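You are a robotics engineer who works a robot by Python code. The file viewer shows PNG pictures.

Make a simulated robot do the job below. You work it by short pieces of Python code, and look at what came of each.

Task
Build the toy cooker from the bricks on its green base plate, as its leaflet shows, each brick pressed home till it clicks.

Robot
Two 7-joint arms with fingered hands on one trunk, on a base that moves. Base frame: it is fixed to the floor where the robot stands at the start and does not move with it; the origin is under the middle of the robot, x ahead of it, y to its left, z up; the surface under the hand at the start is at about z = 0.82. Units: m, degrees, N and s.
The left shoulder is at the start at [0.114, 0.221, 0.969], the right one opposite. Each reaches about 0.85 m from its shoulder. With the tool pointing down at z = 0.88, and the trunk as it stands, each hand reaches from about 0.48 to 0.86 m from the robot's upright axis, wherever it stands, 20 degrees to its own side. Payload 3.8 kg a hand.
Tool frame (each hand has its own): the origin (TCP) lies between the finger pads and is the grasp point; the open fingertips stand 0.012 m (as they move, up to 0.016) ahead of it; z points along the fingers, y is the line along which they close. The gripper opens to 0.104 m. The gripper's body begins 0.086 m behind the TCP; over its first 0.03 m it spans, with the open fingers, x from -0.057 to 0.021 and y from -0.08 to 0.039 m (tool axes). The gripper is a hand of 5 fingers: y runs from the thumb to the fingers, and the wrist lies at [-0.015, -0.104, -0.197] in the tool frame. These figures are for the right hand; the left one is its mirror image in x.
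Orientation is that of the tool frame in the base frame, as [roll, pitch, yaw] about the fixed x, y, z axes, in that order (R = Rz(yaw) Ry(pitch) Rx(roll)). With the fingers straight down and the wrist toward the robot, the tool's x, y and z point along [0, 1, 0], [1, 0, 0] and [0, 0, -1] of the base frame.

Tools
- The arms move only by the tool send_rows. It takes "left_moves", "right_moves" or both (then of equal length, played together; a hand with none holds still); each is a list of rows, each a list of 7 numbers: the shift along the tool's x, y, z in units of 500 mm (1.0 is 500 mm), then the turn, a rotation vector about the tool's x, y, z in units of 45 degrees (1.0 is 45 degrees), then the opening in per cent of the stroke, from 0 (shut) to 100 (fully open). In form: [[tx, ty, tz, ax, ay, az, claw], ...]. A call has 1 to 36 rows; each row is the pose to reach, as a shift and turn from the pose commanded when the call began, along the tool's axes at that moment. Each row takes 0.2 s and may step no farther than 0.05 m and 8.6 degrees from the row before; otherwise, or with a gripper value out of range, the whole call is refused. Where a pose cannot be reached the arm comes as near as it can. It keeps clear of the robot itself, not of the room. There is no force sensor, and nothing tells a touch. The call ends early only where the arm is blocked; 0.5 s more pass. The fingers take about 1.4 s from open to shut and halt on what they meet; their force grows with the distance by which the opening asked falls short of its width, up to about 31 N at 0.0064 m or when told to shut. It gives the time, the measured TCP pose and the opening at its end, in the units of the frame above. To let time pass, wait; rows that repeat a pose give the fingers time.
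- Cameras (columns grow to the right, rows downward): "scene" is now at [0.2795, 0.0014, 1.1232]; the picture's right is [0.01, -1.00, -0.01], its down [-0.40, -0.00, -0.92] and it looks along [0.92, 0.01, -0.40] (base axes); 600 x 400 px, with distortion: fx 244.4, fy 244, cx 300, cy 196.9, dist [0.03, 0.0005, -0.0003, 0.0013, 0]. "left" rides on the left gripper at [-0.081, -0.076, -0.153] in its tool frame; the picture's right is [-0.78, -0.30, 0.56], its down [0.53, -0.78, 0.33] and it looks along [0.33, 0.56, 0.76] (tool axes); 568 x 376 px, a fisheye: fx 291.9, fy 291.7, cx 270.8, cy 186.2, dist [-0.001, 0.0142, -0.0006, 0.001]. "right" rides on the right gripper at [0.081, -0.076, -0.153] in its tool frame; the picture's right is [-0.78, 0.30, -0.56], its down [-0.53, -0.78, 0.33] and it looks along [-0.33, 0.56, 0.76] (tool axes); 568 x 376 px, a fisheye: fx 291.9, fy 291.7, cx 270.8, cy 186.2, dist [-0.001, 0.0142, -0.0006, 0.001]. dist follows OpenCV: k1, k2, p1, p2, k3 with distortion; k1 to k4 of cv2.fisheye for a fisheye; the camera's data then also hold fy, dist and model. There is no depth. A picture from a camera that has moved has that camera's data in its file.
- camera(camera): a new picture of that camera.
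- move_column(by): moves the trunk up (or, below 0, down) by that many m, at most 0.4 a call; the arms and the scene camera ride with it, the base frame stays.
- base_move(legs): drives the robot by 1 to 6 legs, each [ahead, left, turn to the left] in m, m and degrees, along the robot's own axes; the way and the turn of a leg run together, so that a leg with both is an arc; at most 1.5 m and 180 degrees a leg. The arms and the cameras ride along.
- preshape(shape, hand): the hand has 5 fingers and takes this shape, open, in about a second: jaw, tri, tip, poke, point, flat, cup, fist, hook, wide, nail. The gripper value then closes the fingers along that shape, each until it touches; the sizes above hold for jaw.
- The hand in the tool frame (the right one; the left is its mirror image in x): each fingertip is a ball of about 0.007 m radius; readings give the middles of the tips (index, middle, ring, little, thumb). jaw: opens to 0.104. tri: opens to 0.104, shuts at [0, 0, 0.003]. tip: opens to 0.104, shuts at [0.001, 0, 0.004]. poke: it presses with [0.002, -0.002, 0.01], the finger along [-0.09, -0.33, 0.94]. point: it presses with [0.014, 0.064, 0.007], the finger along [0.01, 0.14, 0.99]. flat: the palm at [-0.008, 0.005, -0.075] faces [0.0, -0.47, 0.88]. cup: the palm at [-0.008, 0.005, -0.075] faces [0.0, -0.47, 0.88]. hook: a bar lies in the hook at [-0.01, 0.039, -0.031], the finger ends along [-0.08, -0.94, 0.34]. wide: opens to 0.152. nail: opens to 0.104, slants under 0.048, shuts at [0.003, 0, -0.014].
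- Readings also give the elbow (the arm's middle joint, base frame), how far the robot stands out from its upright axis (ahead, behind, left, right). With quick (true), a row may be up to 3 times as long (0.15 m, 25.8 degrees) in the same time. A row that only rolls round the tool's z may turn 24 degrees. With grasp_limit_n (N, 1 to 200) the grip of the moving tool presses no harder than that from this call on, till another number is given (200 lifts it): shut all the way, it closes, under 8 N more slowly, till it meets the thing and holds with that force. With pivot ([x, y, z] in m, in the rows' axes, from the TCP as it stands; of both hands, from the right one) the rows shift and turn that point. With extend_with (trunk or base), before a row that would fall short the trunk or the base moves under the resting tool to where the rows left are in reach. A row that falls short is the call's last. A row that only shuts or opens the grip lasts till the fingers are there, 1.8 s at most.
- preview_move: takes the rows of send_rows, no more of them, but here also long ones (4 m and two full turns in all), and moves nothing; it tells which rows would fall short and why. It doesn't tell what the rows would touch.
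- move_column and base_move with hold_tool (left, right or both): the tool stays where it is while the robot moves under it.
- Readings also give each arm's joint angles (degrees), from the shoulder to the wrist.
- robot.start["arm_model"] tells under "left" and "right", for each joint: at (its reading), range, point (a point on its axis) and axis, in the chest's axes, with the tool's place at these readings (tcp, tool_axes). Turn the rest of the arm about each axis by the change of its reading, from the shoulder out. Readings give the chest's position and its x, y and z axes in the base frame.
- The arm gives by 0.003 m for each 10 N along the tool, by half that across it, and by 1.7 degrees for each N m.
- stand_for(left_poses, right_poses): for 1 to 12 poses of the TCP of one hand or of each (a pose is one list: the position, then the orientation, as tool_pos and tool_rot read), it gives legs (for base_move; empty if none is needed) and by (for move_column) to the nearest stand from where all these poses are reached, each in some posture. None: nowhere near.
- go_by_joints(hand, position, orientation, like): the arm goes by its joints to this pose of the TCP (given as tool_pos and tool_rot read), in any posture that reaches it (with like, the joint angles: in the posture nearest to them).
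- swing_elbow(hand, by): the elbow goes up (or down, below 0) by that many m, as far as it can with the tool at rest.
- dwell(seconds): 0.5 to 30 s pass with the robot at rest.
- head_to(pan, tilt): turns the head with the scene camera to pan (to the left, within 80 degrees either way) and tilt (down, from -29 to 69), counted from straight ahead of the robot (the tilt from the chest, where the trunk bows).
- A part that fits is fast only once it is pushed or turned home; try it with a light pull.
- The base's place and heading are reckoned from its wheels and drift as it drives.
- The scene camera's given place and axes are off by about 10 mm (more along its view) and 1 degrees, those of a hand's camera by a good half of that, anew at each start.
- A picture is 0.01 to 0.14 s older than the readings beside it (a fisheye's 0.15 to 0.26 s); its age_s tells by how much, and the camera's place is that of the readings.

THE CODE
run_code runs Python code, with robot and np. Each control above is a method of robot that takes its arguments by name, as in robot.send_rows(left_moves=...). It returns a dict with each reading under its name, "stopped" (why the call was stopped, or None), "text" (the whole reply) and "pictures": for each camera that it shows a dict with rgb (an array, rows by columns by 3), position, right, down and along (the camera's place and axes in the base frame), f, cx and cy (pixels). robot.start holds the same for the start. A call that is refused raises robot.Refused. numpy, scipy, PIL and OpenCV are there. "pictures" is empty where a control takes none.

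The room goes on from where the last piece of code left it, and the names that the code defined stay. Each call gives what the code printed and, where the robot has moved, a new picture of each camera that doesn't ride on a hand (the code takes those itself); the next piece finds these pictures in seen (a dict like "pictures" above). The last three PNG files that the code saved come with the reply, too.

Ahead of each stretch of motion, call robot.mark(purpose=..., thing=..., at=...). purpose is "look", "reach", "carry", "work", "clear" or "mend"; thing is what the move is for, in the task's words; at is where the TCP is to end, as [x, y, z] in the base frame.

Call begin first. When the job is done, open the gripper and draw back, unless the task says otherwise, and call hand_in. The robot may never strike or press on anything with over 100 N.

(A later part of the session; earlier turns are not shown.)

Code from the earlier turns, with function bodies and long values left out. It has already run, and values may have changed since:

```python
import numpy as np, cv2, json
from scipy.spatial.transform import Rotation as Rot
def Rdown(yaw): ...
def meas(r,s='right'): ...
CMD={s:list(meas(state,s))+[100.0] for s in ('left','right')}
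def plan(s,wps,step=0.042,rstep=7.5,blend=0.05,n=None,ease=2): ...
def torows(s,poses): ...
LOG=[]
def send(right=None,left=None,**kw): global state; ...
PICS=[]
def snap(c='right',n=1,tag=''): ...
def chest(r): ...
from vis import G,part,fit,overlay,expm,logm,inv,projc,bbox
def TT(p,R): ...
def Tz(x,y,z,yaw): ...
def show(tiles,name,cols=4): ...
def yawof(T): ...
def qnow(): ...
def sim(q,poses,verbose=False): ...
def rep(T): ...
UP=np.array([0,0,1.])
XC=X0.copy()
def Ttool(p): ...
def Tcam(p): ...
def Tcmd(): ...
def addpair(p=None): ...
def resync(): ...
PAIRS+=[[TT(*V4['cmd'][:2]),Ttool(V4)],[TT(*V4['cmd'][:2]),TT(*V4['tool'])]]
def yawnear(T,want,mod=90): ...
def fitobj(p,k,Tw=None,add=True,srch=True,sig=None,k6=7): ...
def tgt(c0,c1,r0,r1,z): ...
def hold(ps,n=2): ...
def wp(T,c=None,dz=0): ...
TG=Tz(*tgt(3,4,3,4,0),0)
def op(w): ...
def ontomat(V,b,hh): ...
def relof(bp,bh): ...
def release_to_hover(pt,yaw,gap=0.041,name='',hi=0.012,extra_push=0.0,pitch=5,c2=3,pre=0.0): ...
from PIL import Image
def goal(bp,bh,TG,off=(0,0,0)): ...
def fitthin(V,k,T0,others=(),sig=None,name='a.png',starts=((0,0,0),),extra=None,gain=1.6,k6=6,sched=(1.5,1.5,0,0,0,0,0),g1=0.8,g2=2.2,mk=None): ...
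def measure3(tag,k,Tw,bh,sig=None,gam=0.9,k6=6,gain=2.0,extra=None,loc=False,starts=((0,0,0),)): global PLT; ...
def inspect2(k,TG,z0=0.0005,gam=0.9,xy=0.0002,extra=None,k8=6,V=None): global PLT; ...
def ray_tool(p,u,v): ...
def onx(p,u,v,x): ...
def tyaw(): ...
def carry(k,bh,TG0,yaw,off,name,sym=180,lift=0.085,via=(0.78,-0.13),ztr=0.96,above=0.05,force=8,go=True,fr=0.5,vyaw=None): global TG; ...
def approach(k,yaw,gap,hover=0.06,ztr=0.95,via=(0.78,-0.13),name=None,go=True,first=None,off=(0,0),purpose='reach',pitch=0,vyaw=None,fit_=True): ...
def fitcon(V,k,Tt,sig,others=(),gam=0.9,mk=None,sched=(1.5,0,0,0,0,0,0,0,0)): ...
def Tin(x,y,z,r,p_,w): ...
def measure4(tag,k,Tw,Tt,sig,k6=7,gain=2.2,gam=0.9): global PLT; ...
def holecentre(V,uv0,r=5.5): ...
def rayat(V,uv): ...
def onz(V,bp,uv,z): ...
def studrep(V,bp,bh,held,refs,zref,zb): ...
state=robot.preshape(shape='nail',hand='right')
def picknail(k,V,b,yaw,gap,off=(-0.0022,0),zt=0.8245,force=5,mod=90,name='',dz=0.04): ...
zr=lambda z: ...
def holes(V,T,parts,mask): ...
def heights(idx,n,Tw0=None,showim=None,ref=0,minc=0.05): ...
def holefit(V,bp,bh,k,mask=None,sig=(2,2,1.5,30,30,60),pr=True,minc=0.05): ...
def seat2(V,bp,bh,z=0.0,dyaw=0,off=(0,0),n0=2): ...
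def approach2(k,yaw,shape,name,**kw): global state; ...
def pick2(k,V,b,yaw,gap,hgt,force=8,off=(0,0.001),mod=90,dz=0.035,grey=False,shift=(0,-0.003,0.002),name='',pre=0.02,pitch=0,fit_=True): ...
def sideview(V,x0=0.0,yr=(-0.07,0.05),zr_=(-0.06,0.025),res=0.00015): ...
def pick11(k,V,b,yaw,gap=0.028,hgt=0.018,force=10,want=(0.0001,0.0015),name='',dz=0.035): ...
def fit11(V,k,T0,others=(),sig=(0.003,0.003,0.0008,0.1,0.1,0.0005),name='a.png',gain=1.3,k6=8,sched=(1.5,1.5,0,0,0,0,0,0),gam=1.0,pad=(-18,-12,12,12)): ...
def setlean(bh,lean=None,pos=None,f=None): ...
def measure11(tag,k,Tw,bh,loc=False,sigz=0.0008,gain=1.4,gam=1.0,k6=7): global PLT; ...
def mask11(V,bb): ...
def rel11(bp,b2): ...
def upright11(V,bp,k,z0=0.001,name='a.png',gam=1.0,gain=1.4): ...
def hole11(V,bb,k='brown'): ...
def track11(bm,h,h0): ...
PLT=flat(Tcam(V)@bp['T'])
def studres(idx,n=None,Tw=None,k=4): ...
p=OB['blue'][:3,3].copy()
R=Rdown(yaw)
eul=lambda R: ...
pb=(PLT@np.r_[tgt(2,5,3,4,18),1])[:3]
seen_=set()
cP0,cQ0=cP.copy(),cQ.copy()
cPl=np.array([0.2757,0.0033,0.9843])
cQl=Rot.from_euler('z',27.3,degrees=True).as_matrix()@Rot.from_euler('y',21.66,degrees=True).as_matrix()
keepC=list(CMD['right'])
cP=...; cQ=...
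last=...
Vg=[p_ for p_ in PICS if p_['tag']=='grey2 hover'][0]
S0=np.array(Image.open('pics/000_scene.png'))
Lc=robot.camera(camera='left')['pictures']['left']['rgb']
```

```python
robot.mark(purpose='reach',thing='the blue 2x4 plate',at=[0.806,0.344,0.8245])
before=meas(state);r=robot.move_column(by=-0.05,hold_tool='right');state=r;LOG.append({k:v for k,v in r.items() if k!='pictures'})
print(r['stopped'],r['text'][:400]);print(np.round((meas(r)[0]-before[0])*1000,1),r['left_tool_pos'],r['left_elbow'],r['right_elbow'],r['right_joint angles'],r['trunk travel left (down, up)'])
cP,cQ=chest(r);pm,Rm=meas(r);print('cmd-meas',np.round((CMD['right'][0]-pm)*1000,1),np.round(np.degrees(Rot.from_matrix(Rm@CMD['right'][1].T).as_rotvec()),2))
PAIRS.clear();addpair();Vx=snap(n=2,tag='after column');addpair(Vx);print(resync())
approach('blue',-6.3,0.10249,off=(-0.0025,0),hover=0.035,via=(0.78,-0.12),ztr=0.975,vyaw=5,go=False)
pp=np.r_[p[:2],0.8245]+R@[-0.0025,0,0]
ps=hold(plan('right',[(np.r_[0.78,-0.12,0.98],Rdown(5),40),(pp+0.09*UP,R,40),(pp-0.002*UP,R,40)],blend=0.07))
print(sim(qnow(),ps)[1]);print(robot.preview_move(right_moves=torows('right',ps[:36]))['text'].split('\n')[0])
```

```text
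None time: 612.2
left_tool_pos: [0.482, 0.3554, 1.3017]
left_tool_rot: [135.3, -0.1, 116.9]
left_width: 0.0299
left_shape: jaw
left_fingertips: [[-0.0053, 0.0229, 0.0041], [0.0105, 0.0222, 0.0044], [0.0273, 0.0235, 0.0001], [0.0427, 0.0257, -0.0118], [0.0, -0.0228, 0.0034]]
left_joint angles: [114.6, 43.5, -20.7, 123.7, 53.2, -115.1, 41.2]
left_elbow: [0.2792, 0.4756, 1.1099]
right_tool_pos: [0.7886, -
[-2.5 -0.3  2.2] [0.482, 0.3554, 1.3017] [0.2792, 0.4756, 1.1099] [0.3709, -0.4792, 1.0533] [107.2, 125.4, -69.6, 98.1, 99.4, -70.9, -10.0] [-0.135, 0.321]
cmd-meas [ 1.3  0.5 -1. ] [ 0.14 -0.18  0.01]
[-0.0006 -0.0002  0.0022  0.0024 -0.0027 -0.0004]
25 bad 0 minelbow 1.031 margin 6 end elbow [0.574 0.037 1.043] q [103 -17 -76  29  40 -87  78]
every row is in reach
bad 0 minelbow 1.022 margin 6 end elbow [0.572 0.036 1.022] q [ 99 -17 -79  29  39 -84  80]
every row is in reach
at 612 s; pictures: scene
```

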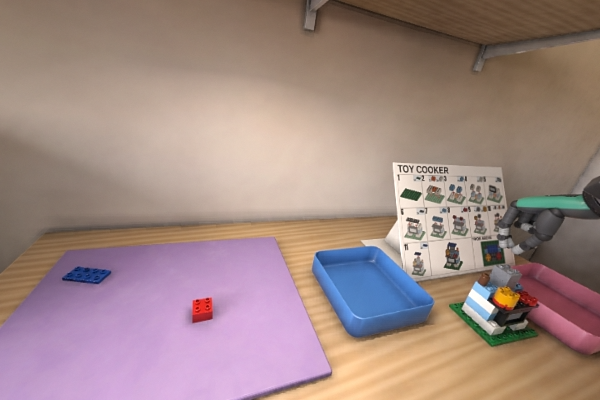

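```python
state=robot.preshape(shape='nail',hand='right');CMD['right'][2]=100.0
V,b=approach('blue',-6.3,0.042,name='the blue 2x4 plate',off=(-0.0025,0),hover=0.035,via=(0.78,-0.12),ztr=0.975,vyaw=5)
print(V['tips'][[0,4]])
```

```text
25 bad 0 minelbow 1.031 margin 6 end elbow [0.574 0.037 1.043] q [103 -17 -77  29  40 -87  78]
every row is in reach
right t 619.2 pos [0.807  0.3441 0.8635] err mm [ 1.1  0.7 -4. ] rot err [0.01 0.1  0.2 ] w 0.0429 elbow [0.5753, 0.0339, 1.0434] q [104.3, -16.6, -80.7, 28.7, 44.9, -86.2, 78.6]
blue world [805.3 345.6 832.1] [-0.19 -0.01 83.73] tool [ 0.8 -1.6 31. ] [179.67  -0.     0.2 ] cost 0.186 step 0.02
[[ 0.0015  0.0291 -0.0137]
 [ 0.0013 -0.0303 -0.0148]]
at 619 s; pictures: scene, a.png
```

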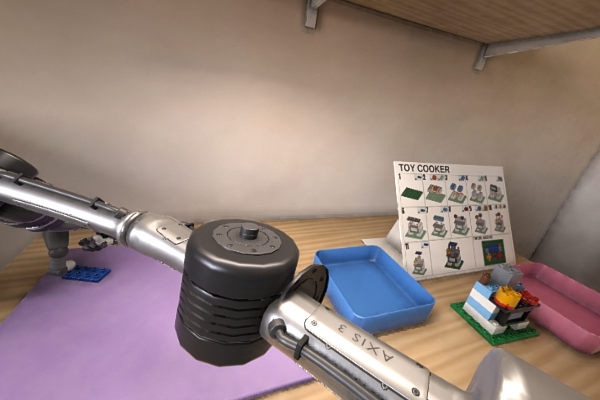

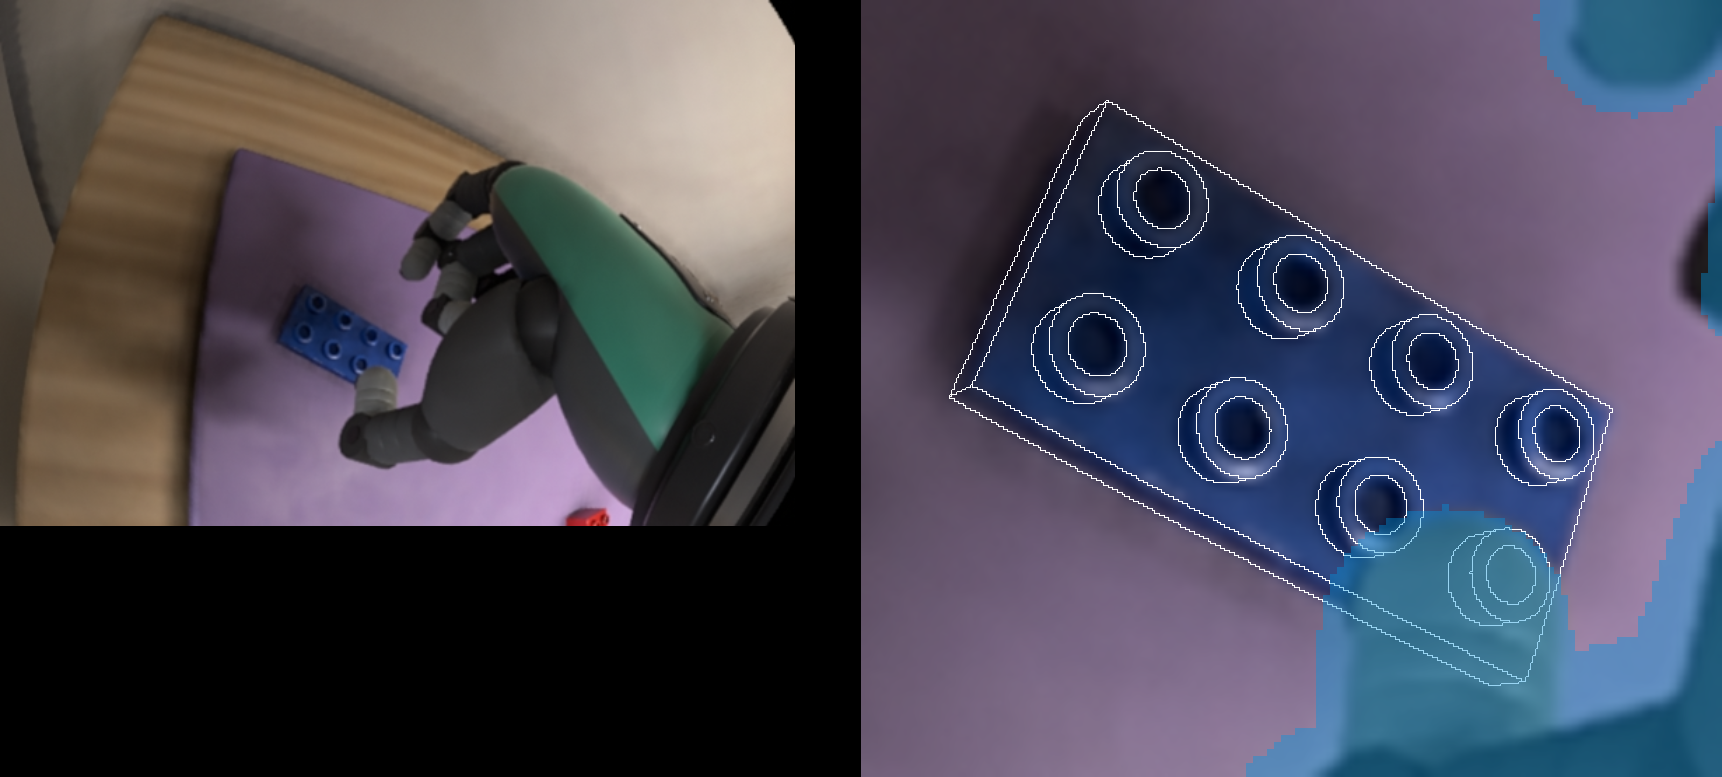

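```python
PAIRS.clear();addpair();addpair(V);resync();print(CMD['right'][0],meas(state)[0],rep(Tcmd()@XC@b['T']))
Vl,Tt=picknail('blue',V,b,-6.3,0.042,off=(-0.002,0),zt=0.8248,mod=180,name='the blue 2x4 plate')
Tt[2,3]=-0.005
bh=fitthin(Vl,'blue',inv(XC)@Tt,g1=0.9,g2=None,starts=((0,0,0),(0.002,0,0.001),(-0.002,0,0)),gain=1.8)
```

```text
[0.807  0.3444 0.8633] [0.807  0.3441 0.8635] [805.4 345.3 832.3] [-0.21 -0.01 83.71]
grasp at [0.8033 0.3456 0.8248] -96.3
right t 621.0 pos [0.8055 0.3415 0.8624] err mm [ 2.2 -4.1 37.6] rot err [-0.18 -0.13 83.39] w 0.0429 elbow [0.5445, 0.0607, 1.052] q [108.3, -23.5, -94.1, 16.7, 58.9, -85.0, 81.9]
[[0.0015, 0.0291, -0.0137], [0.0013, -0.0303, -0.0148]]
right t 623.0 pos [0.805  0.3405 0.902 ] err mm [ 1.7 -5.1 37.2] rot err [ 0.23 -0.51 83.38] w 0.011 elbow [0.5491, 0.0553, 1.0722] q [112.3, -23.0, -92.1, 17.3, 59.9, -87.7, 80.2]
[[0.004, 0.0043, -0.0127], [0.0026, -0.0224, -0.0158]]
   [-4.5 -0.7  5.9] [179.37  12.51 -84.64] 0.434
   [ 3.4 -6.3 -5.6] [175.71   9.96 -84.12] 0.466
   [-4.6  0.4  5.2] [173.72   8.15 -87.52] 0.369
held blue g1 tool [-4.6  0.4  5.2] [173.72   8.15 -87.52] cost 0.369 sd [ 1.29  1.11  1.49 25.27 22.02  9.26]
at 623 s; pictures: scene, a.png
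```

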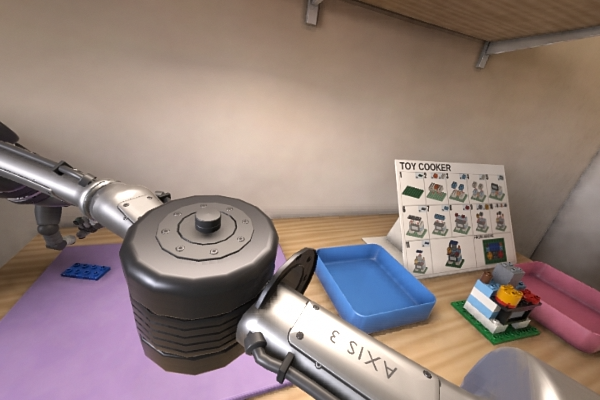

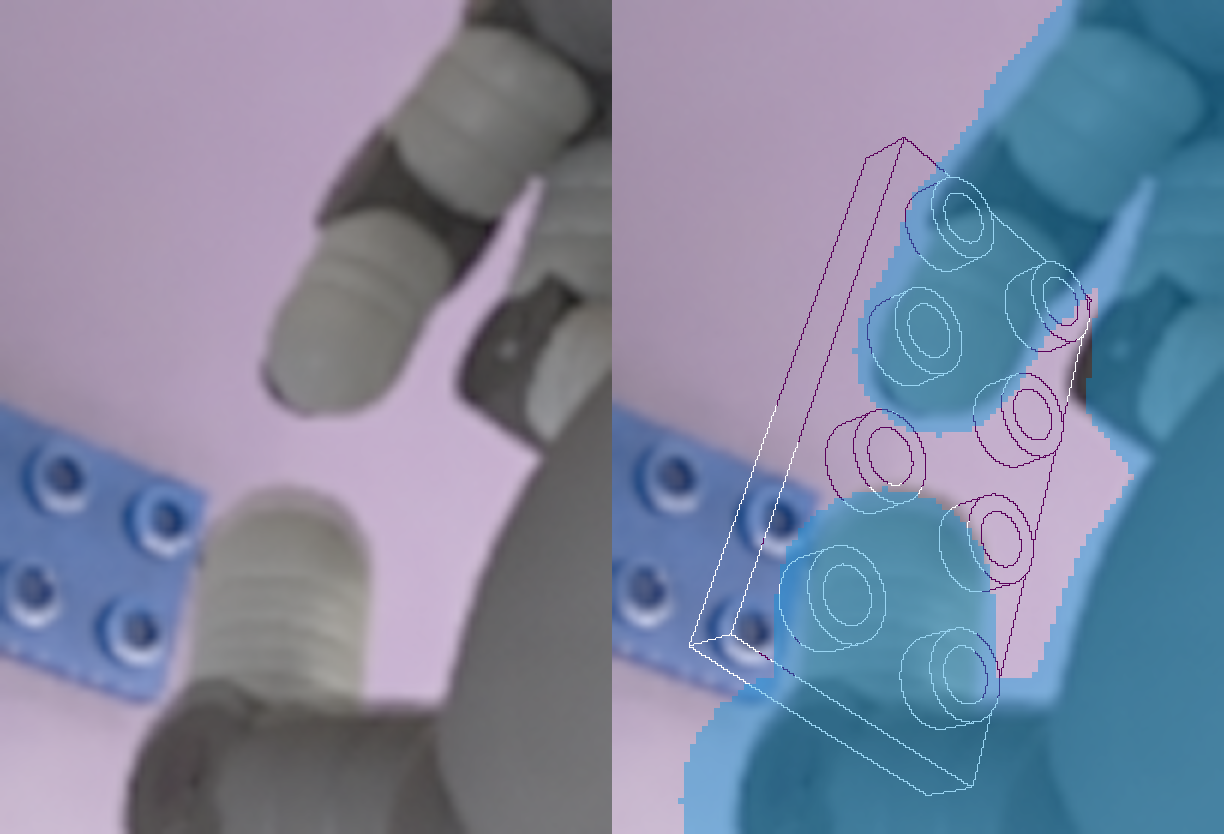

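```python
print(LOG[-2]['text'][:600]);print(LOG[-1]['text'][:200])
pm,Rm=meas(state);CMD['right']=[pm.copy(),Rm.copy(),0.0];PAIRS.clear();addpair()
V=snap(n=3,tag='blue hover b');addpair(V);resync();print(CMD['right'][0],tyaw(),V['tips'][[0,4]],V['w'])
b,t=fitobj(V,'blue');print(rep(Tcmd()@XC@b['T']));show([t],'a.png')
T=ontomat(V,b,G['hp']);y=yawnear(T,-6.3,90);R=Rdown(y);pg=np.r_[T[:2,3],0.8248]+R@[-0.002,0,0];c=op(0.042);print(pg,y)
ps=plan('right',[(pg+0.045*UP,R,c),(pg+0.016*UP,R,c),(pg+0.003*UP,R,c)],step=0.016,blend=0.015,rstep=4)
print(len(ps),robot.preview_move(right_moves=torows('right',ps+[(pg,R,c)]))['text'].split('\n')[0],sim(qnow(),ps)[1])
```

```text
time: 621.0
left_tool_pos: [0.4834, 0.3554, 1.3001]
left_tool_rot: [135.5, -0.1, 117.0]
left_width: 0.0299
left_shape: jaw
left_fingertips: [[-0.0053, 0.0229, 0.0041], [0.0105, 0.0222, 0.0044], [0.0273, 0.0235, 0.0001], [0.0427, 0.0257, -0.0118], [0.0, -0.0228, 0.0034]]
left_joint angles: [115.9, 43.1, -20.9, 123.0, 53.3, -115.4, 41.0]
left_elbow: [0.281, 0.4737, 1.1077]
right_tool_pos: [0.8055, 0.3415, 0.8624]
right_tool_rot: [179.8, 0.0, 77.1]
right_width: 0.0429
right_shape: nail
right_fingertips: [[0.0015, 0.0291, -0.0137], [-0.0095, -0.0034, -0.0479], [-0.0251, -0.0064, -0.0561], [-0.036,
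time: 623.0
left_tool_pos: [0.4836, 0.3552, 1.3002]
left_tool_rot: [135.5, -0.1, 117.0]
left_width: 0.0299
left_shape: jaw
left_fingertips: [[-0.0053, 0.0229, 0.0041], [0.0105, 0.0222, 0.0044], [0.027
[0.8044 0.3406 0.9021] -12.94923285668699 [[ 0.004   0.0043 -0.0127]
 [ 0.0026 -0.0224 -0.0158]] 0.011
blue world [804.5 346.1 833.1] [ 0.32  0.5  83.57] tool [ 4.9 -0.5 69.1] [-179.73   -0.9    -6.57] cost 0.273 step 0.47
[805.2 346.1 833. ] [ 0.22  0.46 83.62]
[0.8051 0.3439 0.8248] -6.383663505653104
7 every row is in reach bad 1 minelbow 1.040 margin 1 end elbow [0.574 0.037 1.04 ] q [104 -17 -94  29  56 -81  83]
at 623 s; pictures: scene, a.png
```

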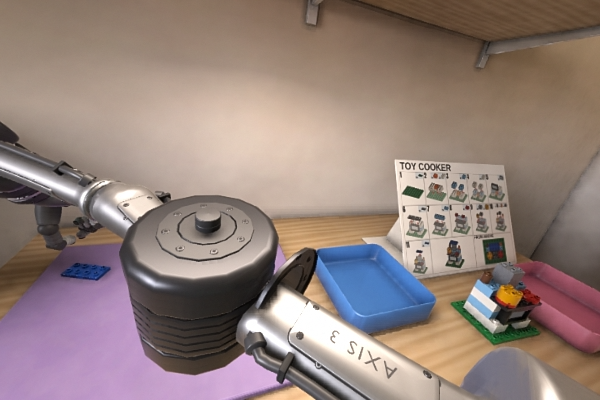

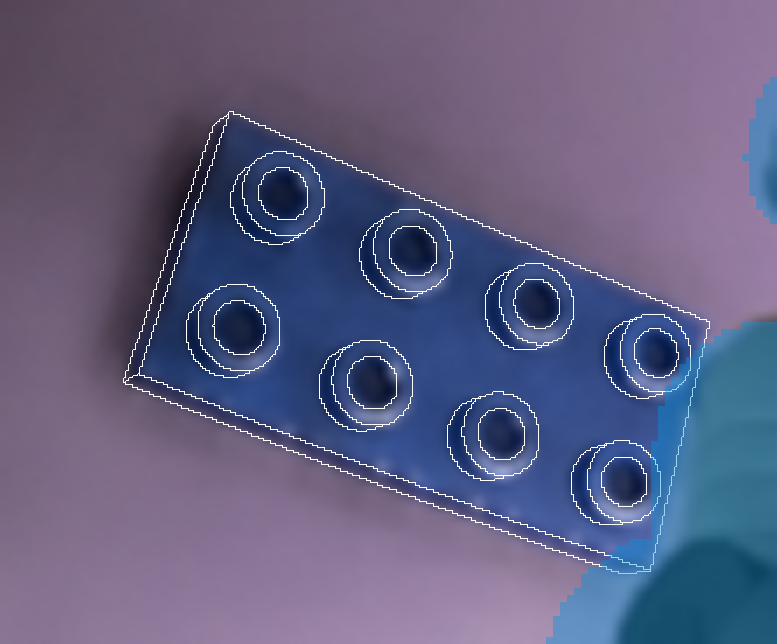

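```python
robot.mark(purpose='mend',thing='the blue 2x4 plate, reached for again',at=[float(x) for x in pg])
ps=hold(plan('right',[(pg+0.04*UP,R,c)],step=0.016,rstep=4))
send(ps);PAIRS.clear();addpair();V=snap(n=3,tag='blue hover c');addpair(V);resync()
b,t=fitobj(V,'blue');print(rep(Tcmd()@XC@b['T']),V['tips'][[0,4]],V['w']);show([t],'a.png')
T=ontomat(V,b,G['hp']);print(yawnear(T,-6.3,90))
```

```text
right t 625.0 pos [0.8063 0.3453 0.8648] err mm [1.2 1.4 0. ] rot err [-0.22 -0.18  0.08] w 0.0429 elbow [0.5789, 0.0362, 1.0551] q [108.7, -16.3, -92.7, 29.3, 57.9, -84.4, 80.8]
blue world [805.5 345.2 832.4] [-0.38  0.3  83.61] tool [ 1.3  0.2 33.1] [179.61  -0.13   0.1 ] cost 0.188 step 0.01
[806.1 345.8 832.1] [-0.48  0.31 83.61] [[ 0.0004  0.0274 -0.0143]
 [ 0.0011 -0.0287 -0.0143]] 0.0429
-6.393360122409888
at 625 s; pictures: scene, a.png
```

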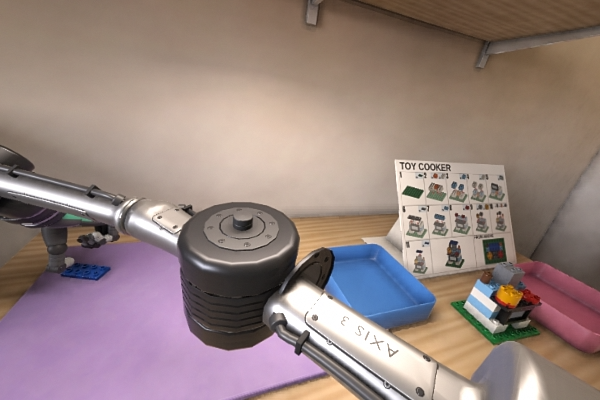

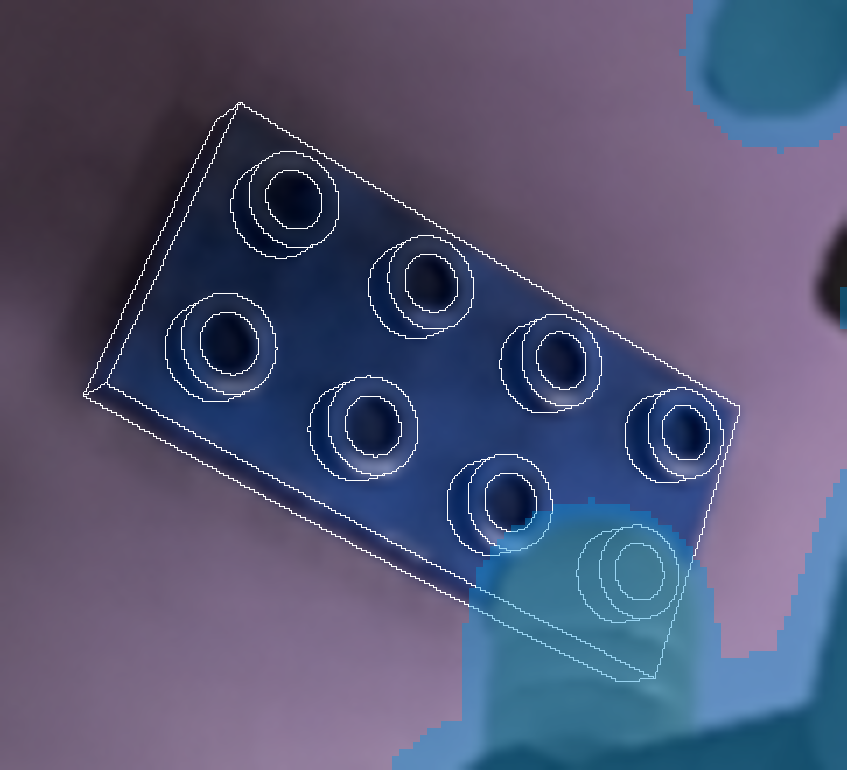

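```python
T=ontomat(V,b,G['hp']);R=Rdown(yawnear(T,-6.3,90));pg=np.r_[T[:2,3],0.8245]+R@[-0.002,0,0];c=op(0.042)
t_=robot.preview_move(right_moves=torows('right',plan('right',[(pg,R,c)],step=0.016)))['text'].split('\n')[0];print(t_);assert t_.startswith('every row')
robot.mark(purpose='reach',thing='the blue 2x4 plate',at=[float(x) for x in pg])
Vl,Tt=picknail('blue',V,b,-6.3,0.042,off=(-0.002,0),zt=0.8245,mod=90,name='the blue 2x4 plate')
Tt[2,3]=-0.005
bh=fitthin(Vl,'blue',inv(XC)@Tt,g1=0.9,g2=None,starts=((0,0,0),(0.002,0,0.001),(-0.002,0,0)),gain=1.8)
```

```text
every row is in reach
grasp at [0.8057 0.344  0.8245] -6.4
right t 627.6 pos [0.8047 0.3436 0.8244] err mm [-1.  -0.4 -0.1] rot err [-0.22 -0.18  0.09] w 0.0293 elbow [0.5761, 0.0332, 1.0328] q [104.7, -16.0, -93.6, 30.1, 55.6, -81.9, 83.2]
[[0.0026, 0.0179, -0.0145], [0.0002, -0.0254, -0.0152]]
right t 629.1 pos [0.807  0.3435 0.8646] err mm [ 1.3 -0.5  0.1] rot err [-0.22 -0.18  0.09] w 0.0257 elbow [0.5799, 0.0328, 1.0533] q [108.2, -15.6, -91.1, 30.6, 56.1, -85.0, 81.0]
[[0.0027, 0.0192, -0.0139], [0.0019, -0.0233, -0.0137]]
   [ 1.7 -0.4 -5.4] [-179.84   -4.22   -0.77] 0.159
   [ 1.7 -0.4 -5.3] [-179.83   -4.17   -0.84] 0.153
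   [ 1.8 -0.4 -5.4] [-179.8    -4.05   -0.79] 0.161
held blue g1 tool [ 1.7 -0.4 -5.3] [-179.83   -4.17   -0.84] cost 0.153 sd [0.14 0.19 0.29 5.23 6.6  3.69]
at 629 s; pictures: scene, a.png
```

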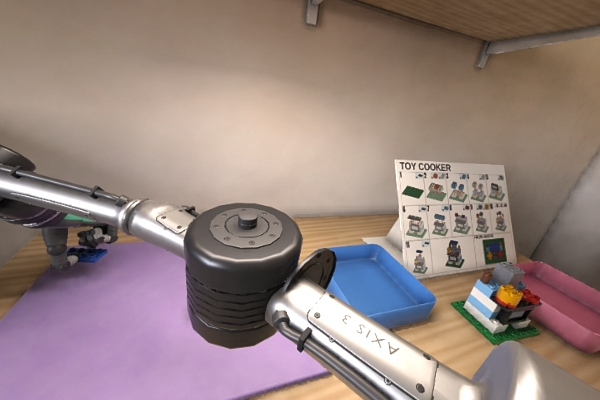

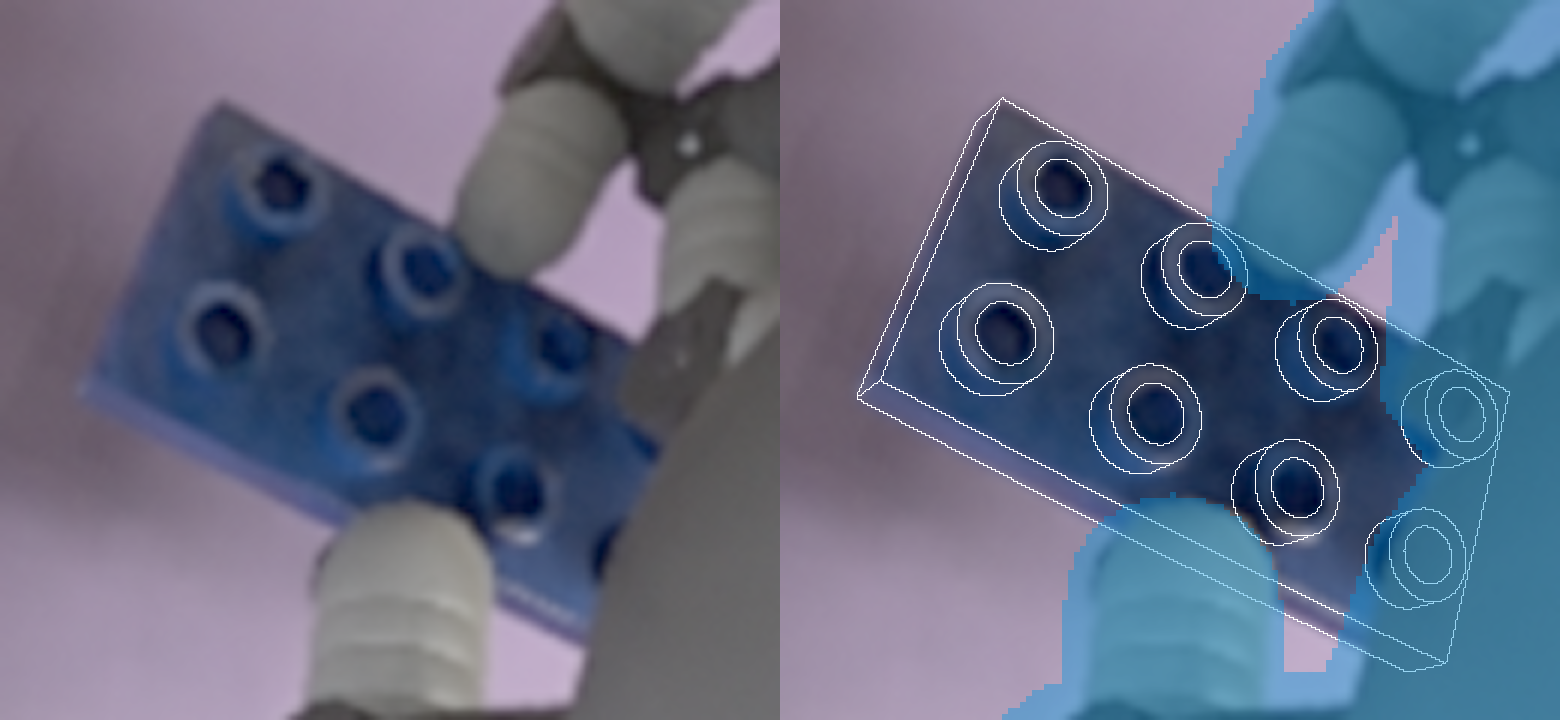

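```python
r=carry('blue',bh,Tz(*tgt(2,5,3,4,18),0),yawof(PLT)+90,off=(0,0,0.016),name='the blue 2x4 plate',sym=180,via=(0.78,-0.12),lift=0.06,ztr=0.975,above=0.005,force=5)
PAIRS.clear();addpair()
V,bp,bh=measure3('blue over','blue',PLT,bh,loc=True,gam=0.9,gain=1.6,starts=((0,0,0),(0.001,0,0.001)));addpair(V)
o=holefit(V,bp,bh,'blue',sig=(2,2,1.5,30,30,60))
show([cv2.resize(V['rgb'],None,fx=2,fy=2,interpolation=cv2.INTER_CUBIC)],'a.png')
```

```text
26 bad 0 minelbow 1.006 margin 6 end elbow [ 0.384 -0.478  1.006] q [124 124 -80  97  94 -81 -11]
every row is in reach
right t 634.7 pos [ 0.7719 -0.4713  0.9541] err mm [-1.5 -0.1  0.6] rot err [-0.18  0.49 -0.  ] w 0.0257 elbow [0.389, -0.4771, 0.9986] q [126.7, 123.6, -79.9, 96.6, 92.7, -83.6, -11.3]
build world [ 758.4 -475.2  825.4] [ -0.25  -0.15 -77.08] cost 0.360 sd [0.06 0.07 0.2  0.91 0.75 0.81] step [-0.    0.   -0.01 -0.01  0.03  0.03]
   [ 2.  -2.3 -7.6] [-178.72  -10.13   -1.53] 0.436
   [ 1.8 -1.7 -6.7] [179.16 -10.72  -1.77] 0.394
held blue g1 tool [ 1.8 -1.7 -6.7] [179.16 -10.72  -1.77] cost 0.394 sd [ 0.17  0.25  0.38  9.01 10.07  4.33]
REL [-0.8 -2.  19.3] [ 0.82 -6.59  1.05]
HOLES n 23 5 REL [-0.7 -1.6 17.7] [ 2.04 -6.77  0.84] per mm higher [-0.45 -0.54] res [ 0.01  0.06  0.05 -0.07 -0.03  0.12 -0.08 -0.03  0.06 -0.06]
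at 635 s; pictures: scene, b.png, a.png
```

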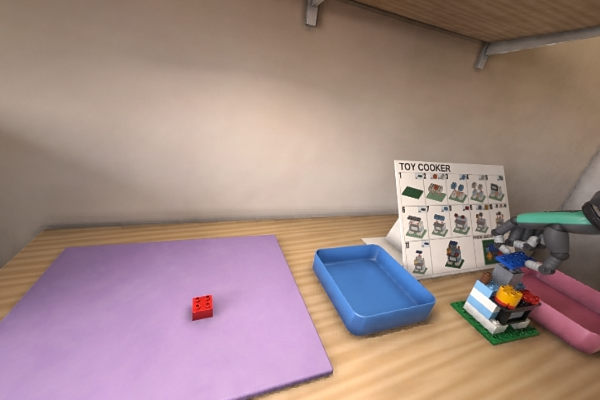

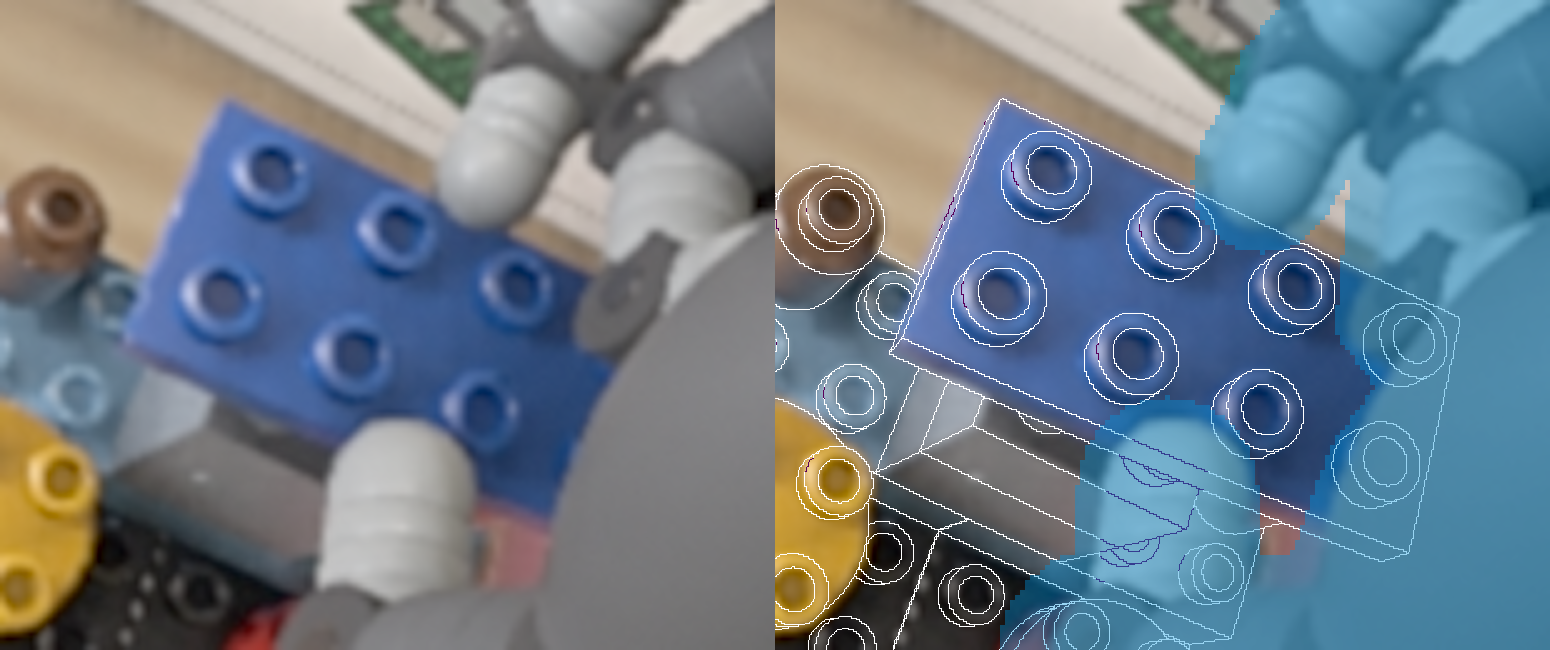

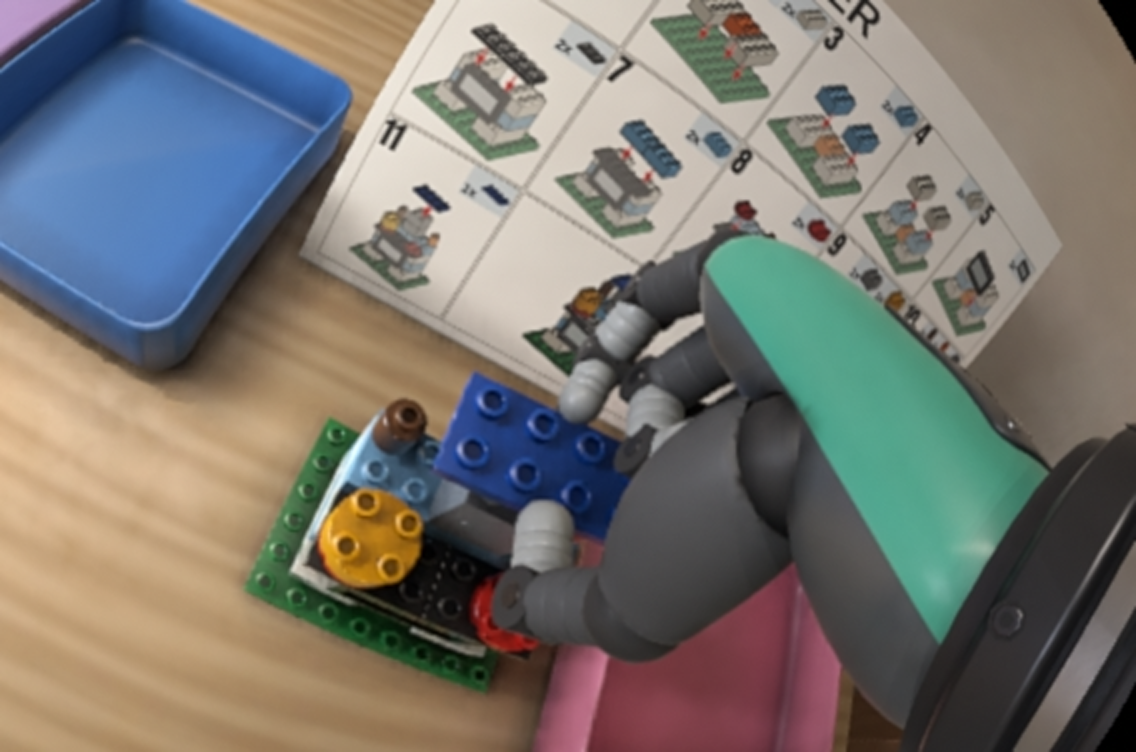

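```python
Th_=XC@bp['T']@inv(o[0]['T'])@o[1]['T'];print('holes in tool',rep(Th_),rep(XC@o[1]['T']))
b2=fitcon(V,'blue',TT([0.0017,-0.0006,-0.0053],(XC@bh['T'])[:3,:3]),[0.002,0.002,0.0003,0.03,0.05,0.05],[bp],gam=0.9);print(rep(relof(bp,b2)))
BT=np.array([-0.00035,0.0006,0])
Tg=goal(bp,b2,TG,(0,0,0.0058));Tp=goal(bp,b2,TG,(0,0,0.010));c=0
ps=hold(plan('right',[wp(Tp,c)],step=0.006,rstep=3,ease=1)+[(Tg[:3,3],Tg[:3,:3],c)])
print(sim(qnow(),ps+[(Tg[:3,3]-UP*0.015,Tg[:3,:3],c)])[1]);print(robot.preview_move(right_moves=torows('right',ps))['text'])
Sn=seen['scene'] if 'scene' in seen else None
```

```text
holes in tool [ 1.6 -1.2 -5.1] [177.92 -10.91  -1.57] [ 2.2 -1.4 -6. ] [177.91 -10.98  -1.63]
tool [ 1.5 -0.9 -5.3] [177.12 -11.26  -1.44] cost 0.343 sd [0.12 0.15 0.22 7.14 8.56 3.5 ]
[-0.6 -1.2 17.9] [ 2.83 -7.13  0.72]
bad 0 minelbow 0.999 margin 23 end elbow [ 0.394 -0.477  0.999] q [127 123 -85  92  97 -83 -12]
every row is in reach
right fingertips at the last pose, as now bent (base frame): [[0.794, -0.467, 0.956], [0.778, -0.491, 0.997], [0.78, -0.508, 1.001], [0.782, -0.521, 1.003], [0.754, -0.476, 0.958]]
at 635 s; pictures: scene
```

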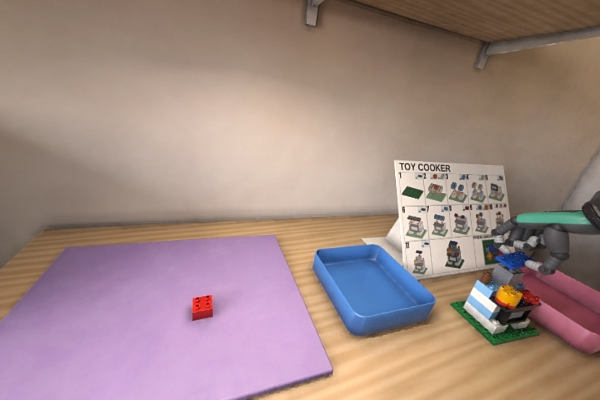

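```python
Tn=TT([0.0016,-0.0009,-0.0053],Rot.from_euler('xyz',[178.6,-11.0,-1.5],degrees=True).as_matrix());bm=dict(b2,T=inv(XC)@Tn)
Tg=goal(bp,bm,TG,(0,0,0.0062));Tp=goal(bp,bm,TG,(0,0,0.009));Tw=Tcam(V)@bp['T']
send(hold(plan('right',[wp(Tp,0)],step=0.006,rstep=3,ease=1)+[(Tg[:3,3],Tg[:3,:3],0)]))
V,bp,bh=measure3('blue near','blue',Tw,bm,gam=0.9,gain=1.6,sig=[0.002,0.002,0.001,0.03,0.05,0.05]);print(V['tips'][[0,4]])
o=holefit(V,bp,bh,'blue',sig=(2,2,1.5,30,30,60))
```

```text
right t 636.2 pos [ 0.7756 -0.4703  0.942 ] err mm [0.4 0.9 0.3] rot err [-0.03  0.14  0.02] w 0.0257 elbow [0.3951, -0.4779, 0.9996] q [127.1, 122.4, -82.1, 91.4, 97.4, -84.3, -11.2]
build world [ 756.7 -475.2  828.6] [ -0.15  -0.15 -77.2 ] cost 0.406 sd [0.08 0.07 0.21 0.97 0.94 0.94] step [-0.01 -0.01  0.01 -0.01  0.04  0.01]
held blue g1 tool [ 1.5 -0.9 -5.3] [177.1  -11.27  -1.6 ] cost 0.367 sd [0.12 0.18 0.31 6.81 8.35 3.52]
REL [0.4 0.1 5.3] [ 1.7  -0.06  0.21]
[[ 0.0027  0.0192 -0.0139]
 [ 0.0018 -0.0214 -0.0137]]
HOLES n 21 4 REL [0.3 0.1 4.7] [2.45 0.37 0.46] per mm higher [-0.31 -0.48] res [ 0.01  0.    0.01  0.   -0.02  0.05 -0.   -0.04]
at 636 s; pictures: scene, b.png
```

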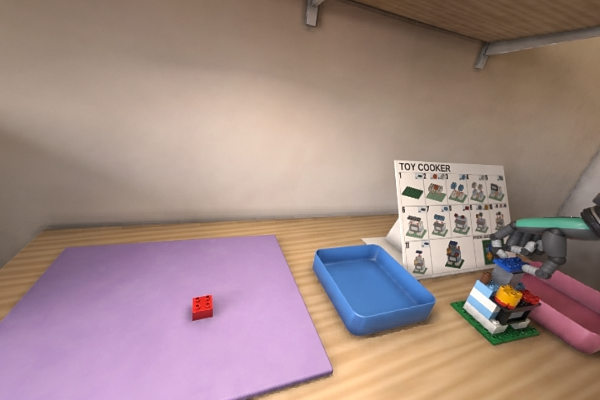

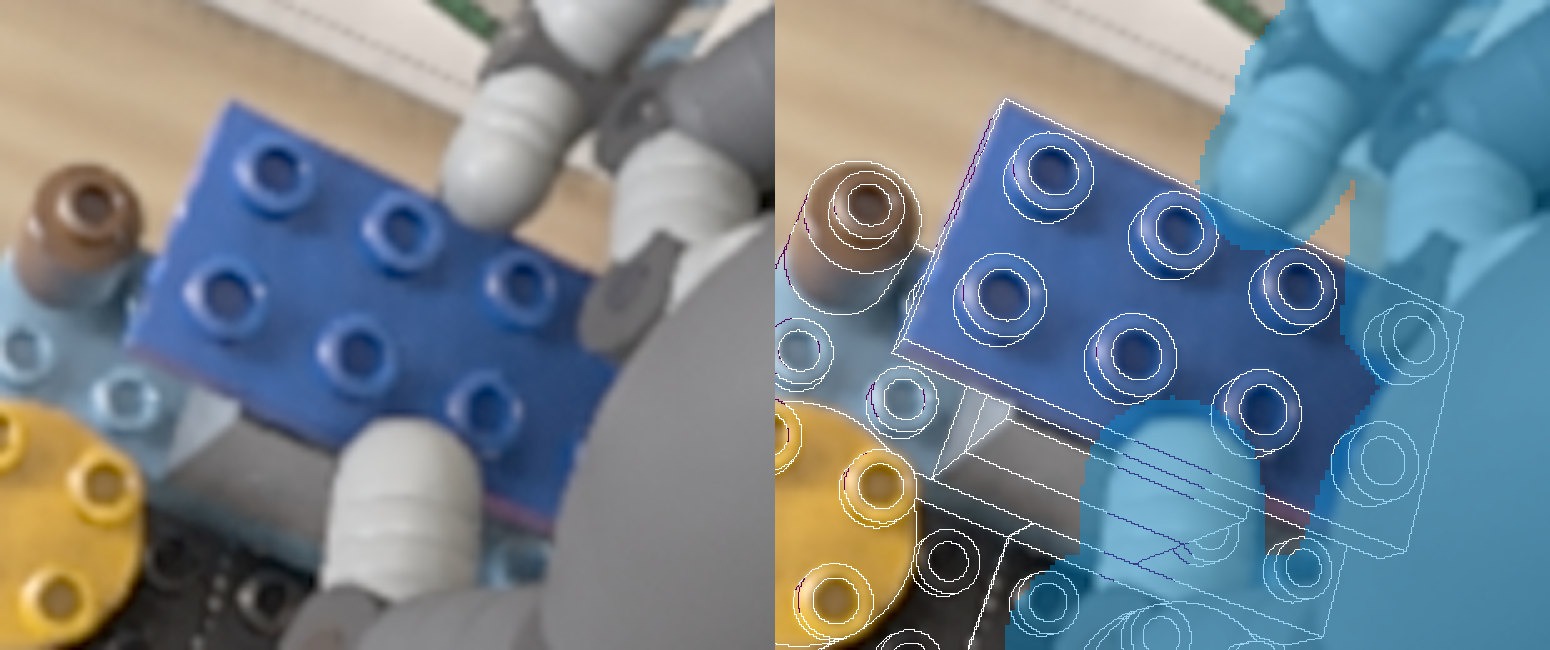

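```python
BT=np.array([-0.0003,0.0004,0])
Tn=TT([0.0015,-0.0009,-0.0053],Rot.from_euler('xyz',[177.3,-11.2,-1.6],degrees=True).as_matrix());bm=dict(bh,T=inv(XC)@Tn)
robot.mark(purpose='work',thing='set the blue 2x4 plate on its studs',at=[float(x) for x in goal(bp,bm,TG,(0,0,0))[:3,3]])
Tw=seat2(V,bp,bm,z=0.0,n0=1)
V,bp,bh=measure3('blue seat','blue',Tw,bm,gam=0.9,gain=1.6,sig=[0.002,0.002,0.001,0.03,0.05,0.05]);print(V['tips'][[0,4]])
o=holefit(V,bp,bh,'blue',sig=(2,2,1.5,30,30,60))
b0_=dict(bh,T=o[0]['T']@TT([0,0,0.0028],np.eye(3))@TG);o2=holefit(V,o[0],b0_,'blue',sig=(0.15,0.15,3,40,40,20))
```

```text
right t 637.9 pos [ 0.7759 -0.4709  0.9381] err mm [0.5 0.1 1.7] rot err [-0.02 -0.08 -0.12] w 0.026 elbow [0.4003, -0.4772, 1.0012] q [126.3, 121.9, -82.3, 91.1, 97.0, -84.6, -10.6]
build world [ 757.8 -474.6  828.6] [ -0.2   -0.11 -77.08] cost 0.410 sd [0.08 0.07 0.22 0.91 0.98 0.97] step [ 0.   -0.    0.    0.02 -0.01 -0.05]
held blue g1 tool [ 1.5 -0.9 -5.7] [177.55 -10.77  -2.05] cost 0.326 sd [0.12 0.17 0.29 6.27 7.65 3.3 ]
REL [0.1 0.2 2.7] [0.08 0.34 0.21]
[[ 0.0027  0.0192 -0.0139]
 [ 0.0012 -0.0216 -0.0148]]
HOLES n 21 4 REL [0.3 0.4 1.7] [0.22 0.46 0.11] per mm higher [-0.32 -0.45] res [ 0.02  0.05 -0.01 -0.09 -0.03 -0.03  0.02  0.07]
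HOLES n 21 4 REL [0.  0.  2.4] [-0.08  1.04  0.3 ] per mm higher [-0.32 -0.45] res [ 0.    0.1   0.1   0.01 -0.11 -0.14 -0.05  0.02]
at 638 s; pictures: scene, b.png
```

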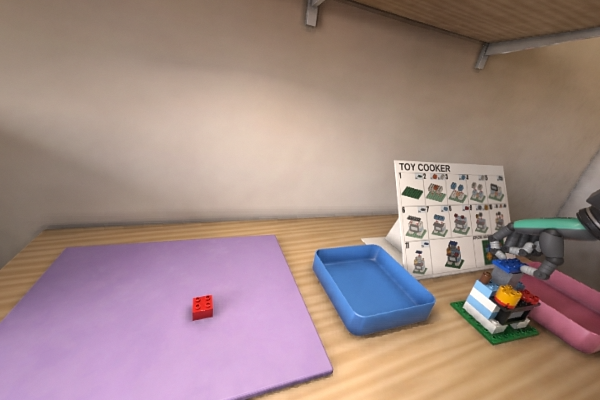

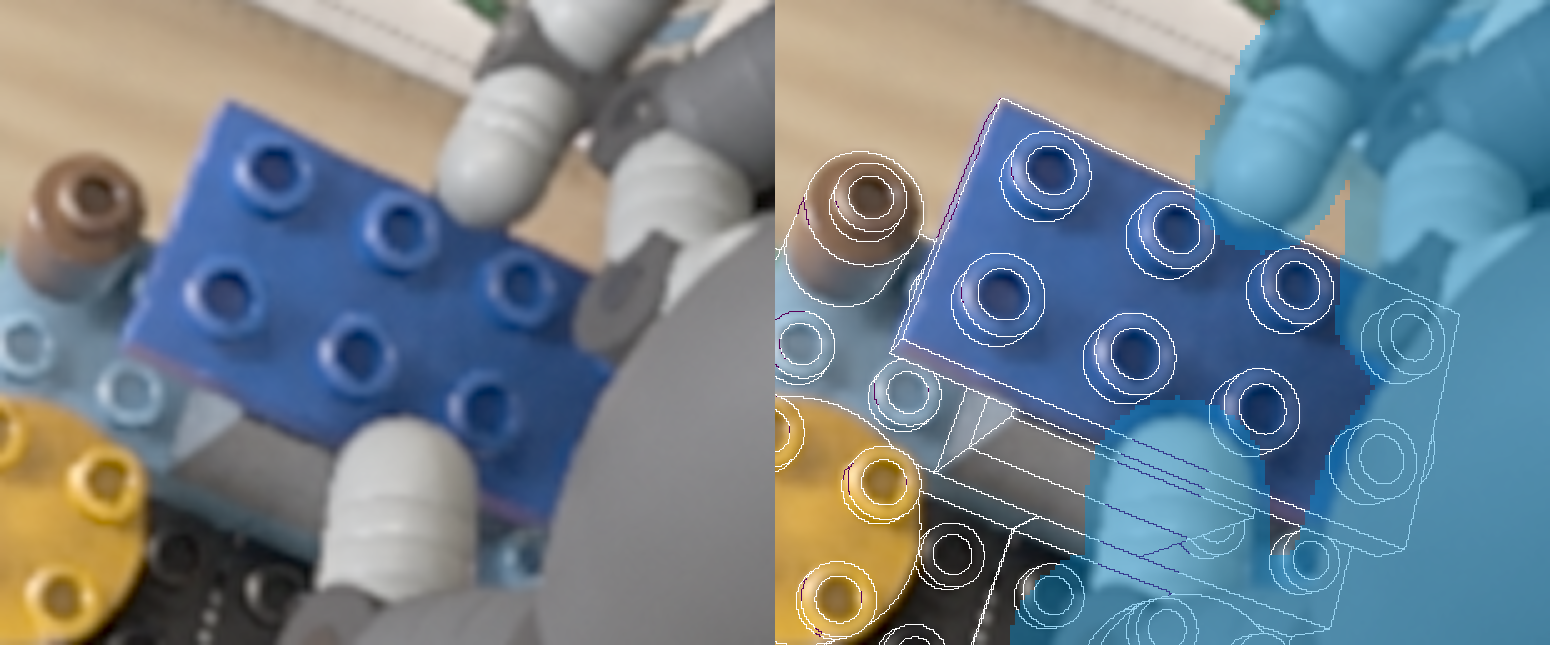

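```python
CONT=-0.011;pt=tgt(2,5,3,4,19)+[0.003,0.0005,0]
print('PLT z vs cmd frame',PLT[2,3],(Tcmd()@XC@bp['T'])[:3,3],PLT[:3,3])
r=release_to_hover(pt,0,gap=0.040,name='the blue 2x4 plate',pitch=0,c2=2,hi=0.018)
V,bp,b=inspect2('blue',TG,z0=0.0025,gam=0.9,xy=0.0006);print(V['tips'][[0,4]]);o=holefit(V,bp,b,'blue',sig=(0.3,0.3,3,20,20,30))
print((Tcmd()@XC@bp['T'])[:3,3],PLT[:3,3])
```

```text
PLT z vs cmd frame 0.8285917960062459 [ 0.7586 -0.4745  0.8244] [ 0.7578 -0.4746  0.8286]
right t 641.8 pos [ 0.7737 -0.4753  0.9624] err mm [-0.8 -1.5  1. ] rot err [-0.26  0.25  0.08] w 0.0084 elbow [0.3896, -0.4786, 1.0026] q [125.1, 123.4, -77.7, 98.2, 90.6, -83.7, -12.2]
build world [ 757.3 -475.3  827.6] [ -0.27  -0.55 -77.03] cost 0.370 sd [0.05 0.07 0.19 0.88 0.72 0.76] step [ 0.    0.    0.02  0.05 -0.14  0.08]
REL blue [0.6 0.8 2. ] [-0.08  0.24  0.16] cost 0.300 sd [0.16 0.2  0.34 6.77 4.83 2.31] tool [ 2.6  1.2 18.5] [-179.92   -0.01   -0.11]
corner gaps mm [([32.0, 32.0], 1.8), ([32.0, 0.0], 1.9), ([-32.0, 32.0], 2.1), ([-32.0, 0.0], 2.1)]
[[ 0.0021  0.009  -0.0132]
 [ 0.0023 -0.0131 -0.0146]]
HOLES n 24 4 REL [0.7 1.  1.2] [0.8  0.02 0.38] per mm higher [-0.45 -0.5 ] res [ 0.04  0.06 -0.   -0.15 -0.03  0.32  0.04 -0.06]
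[ 0.7587 -0.4746  0.8258] [ 0.7573 -0.4753  0.8276]
at 642 s; pictures: scene, b.png
```

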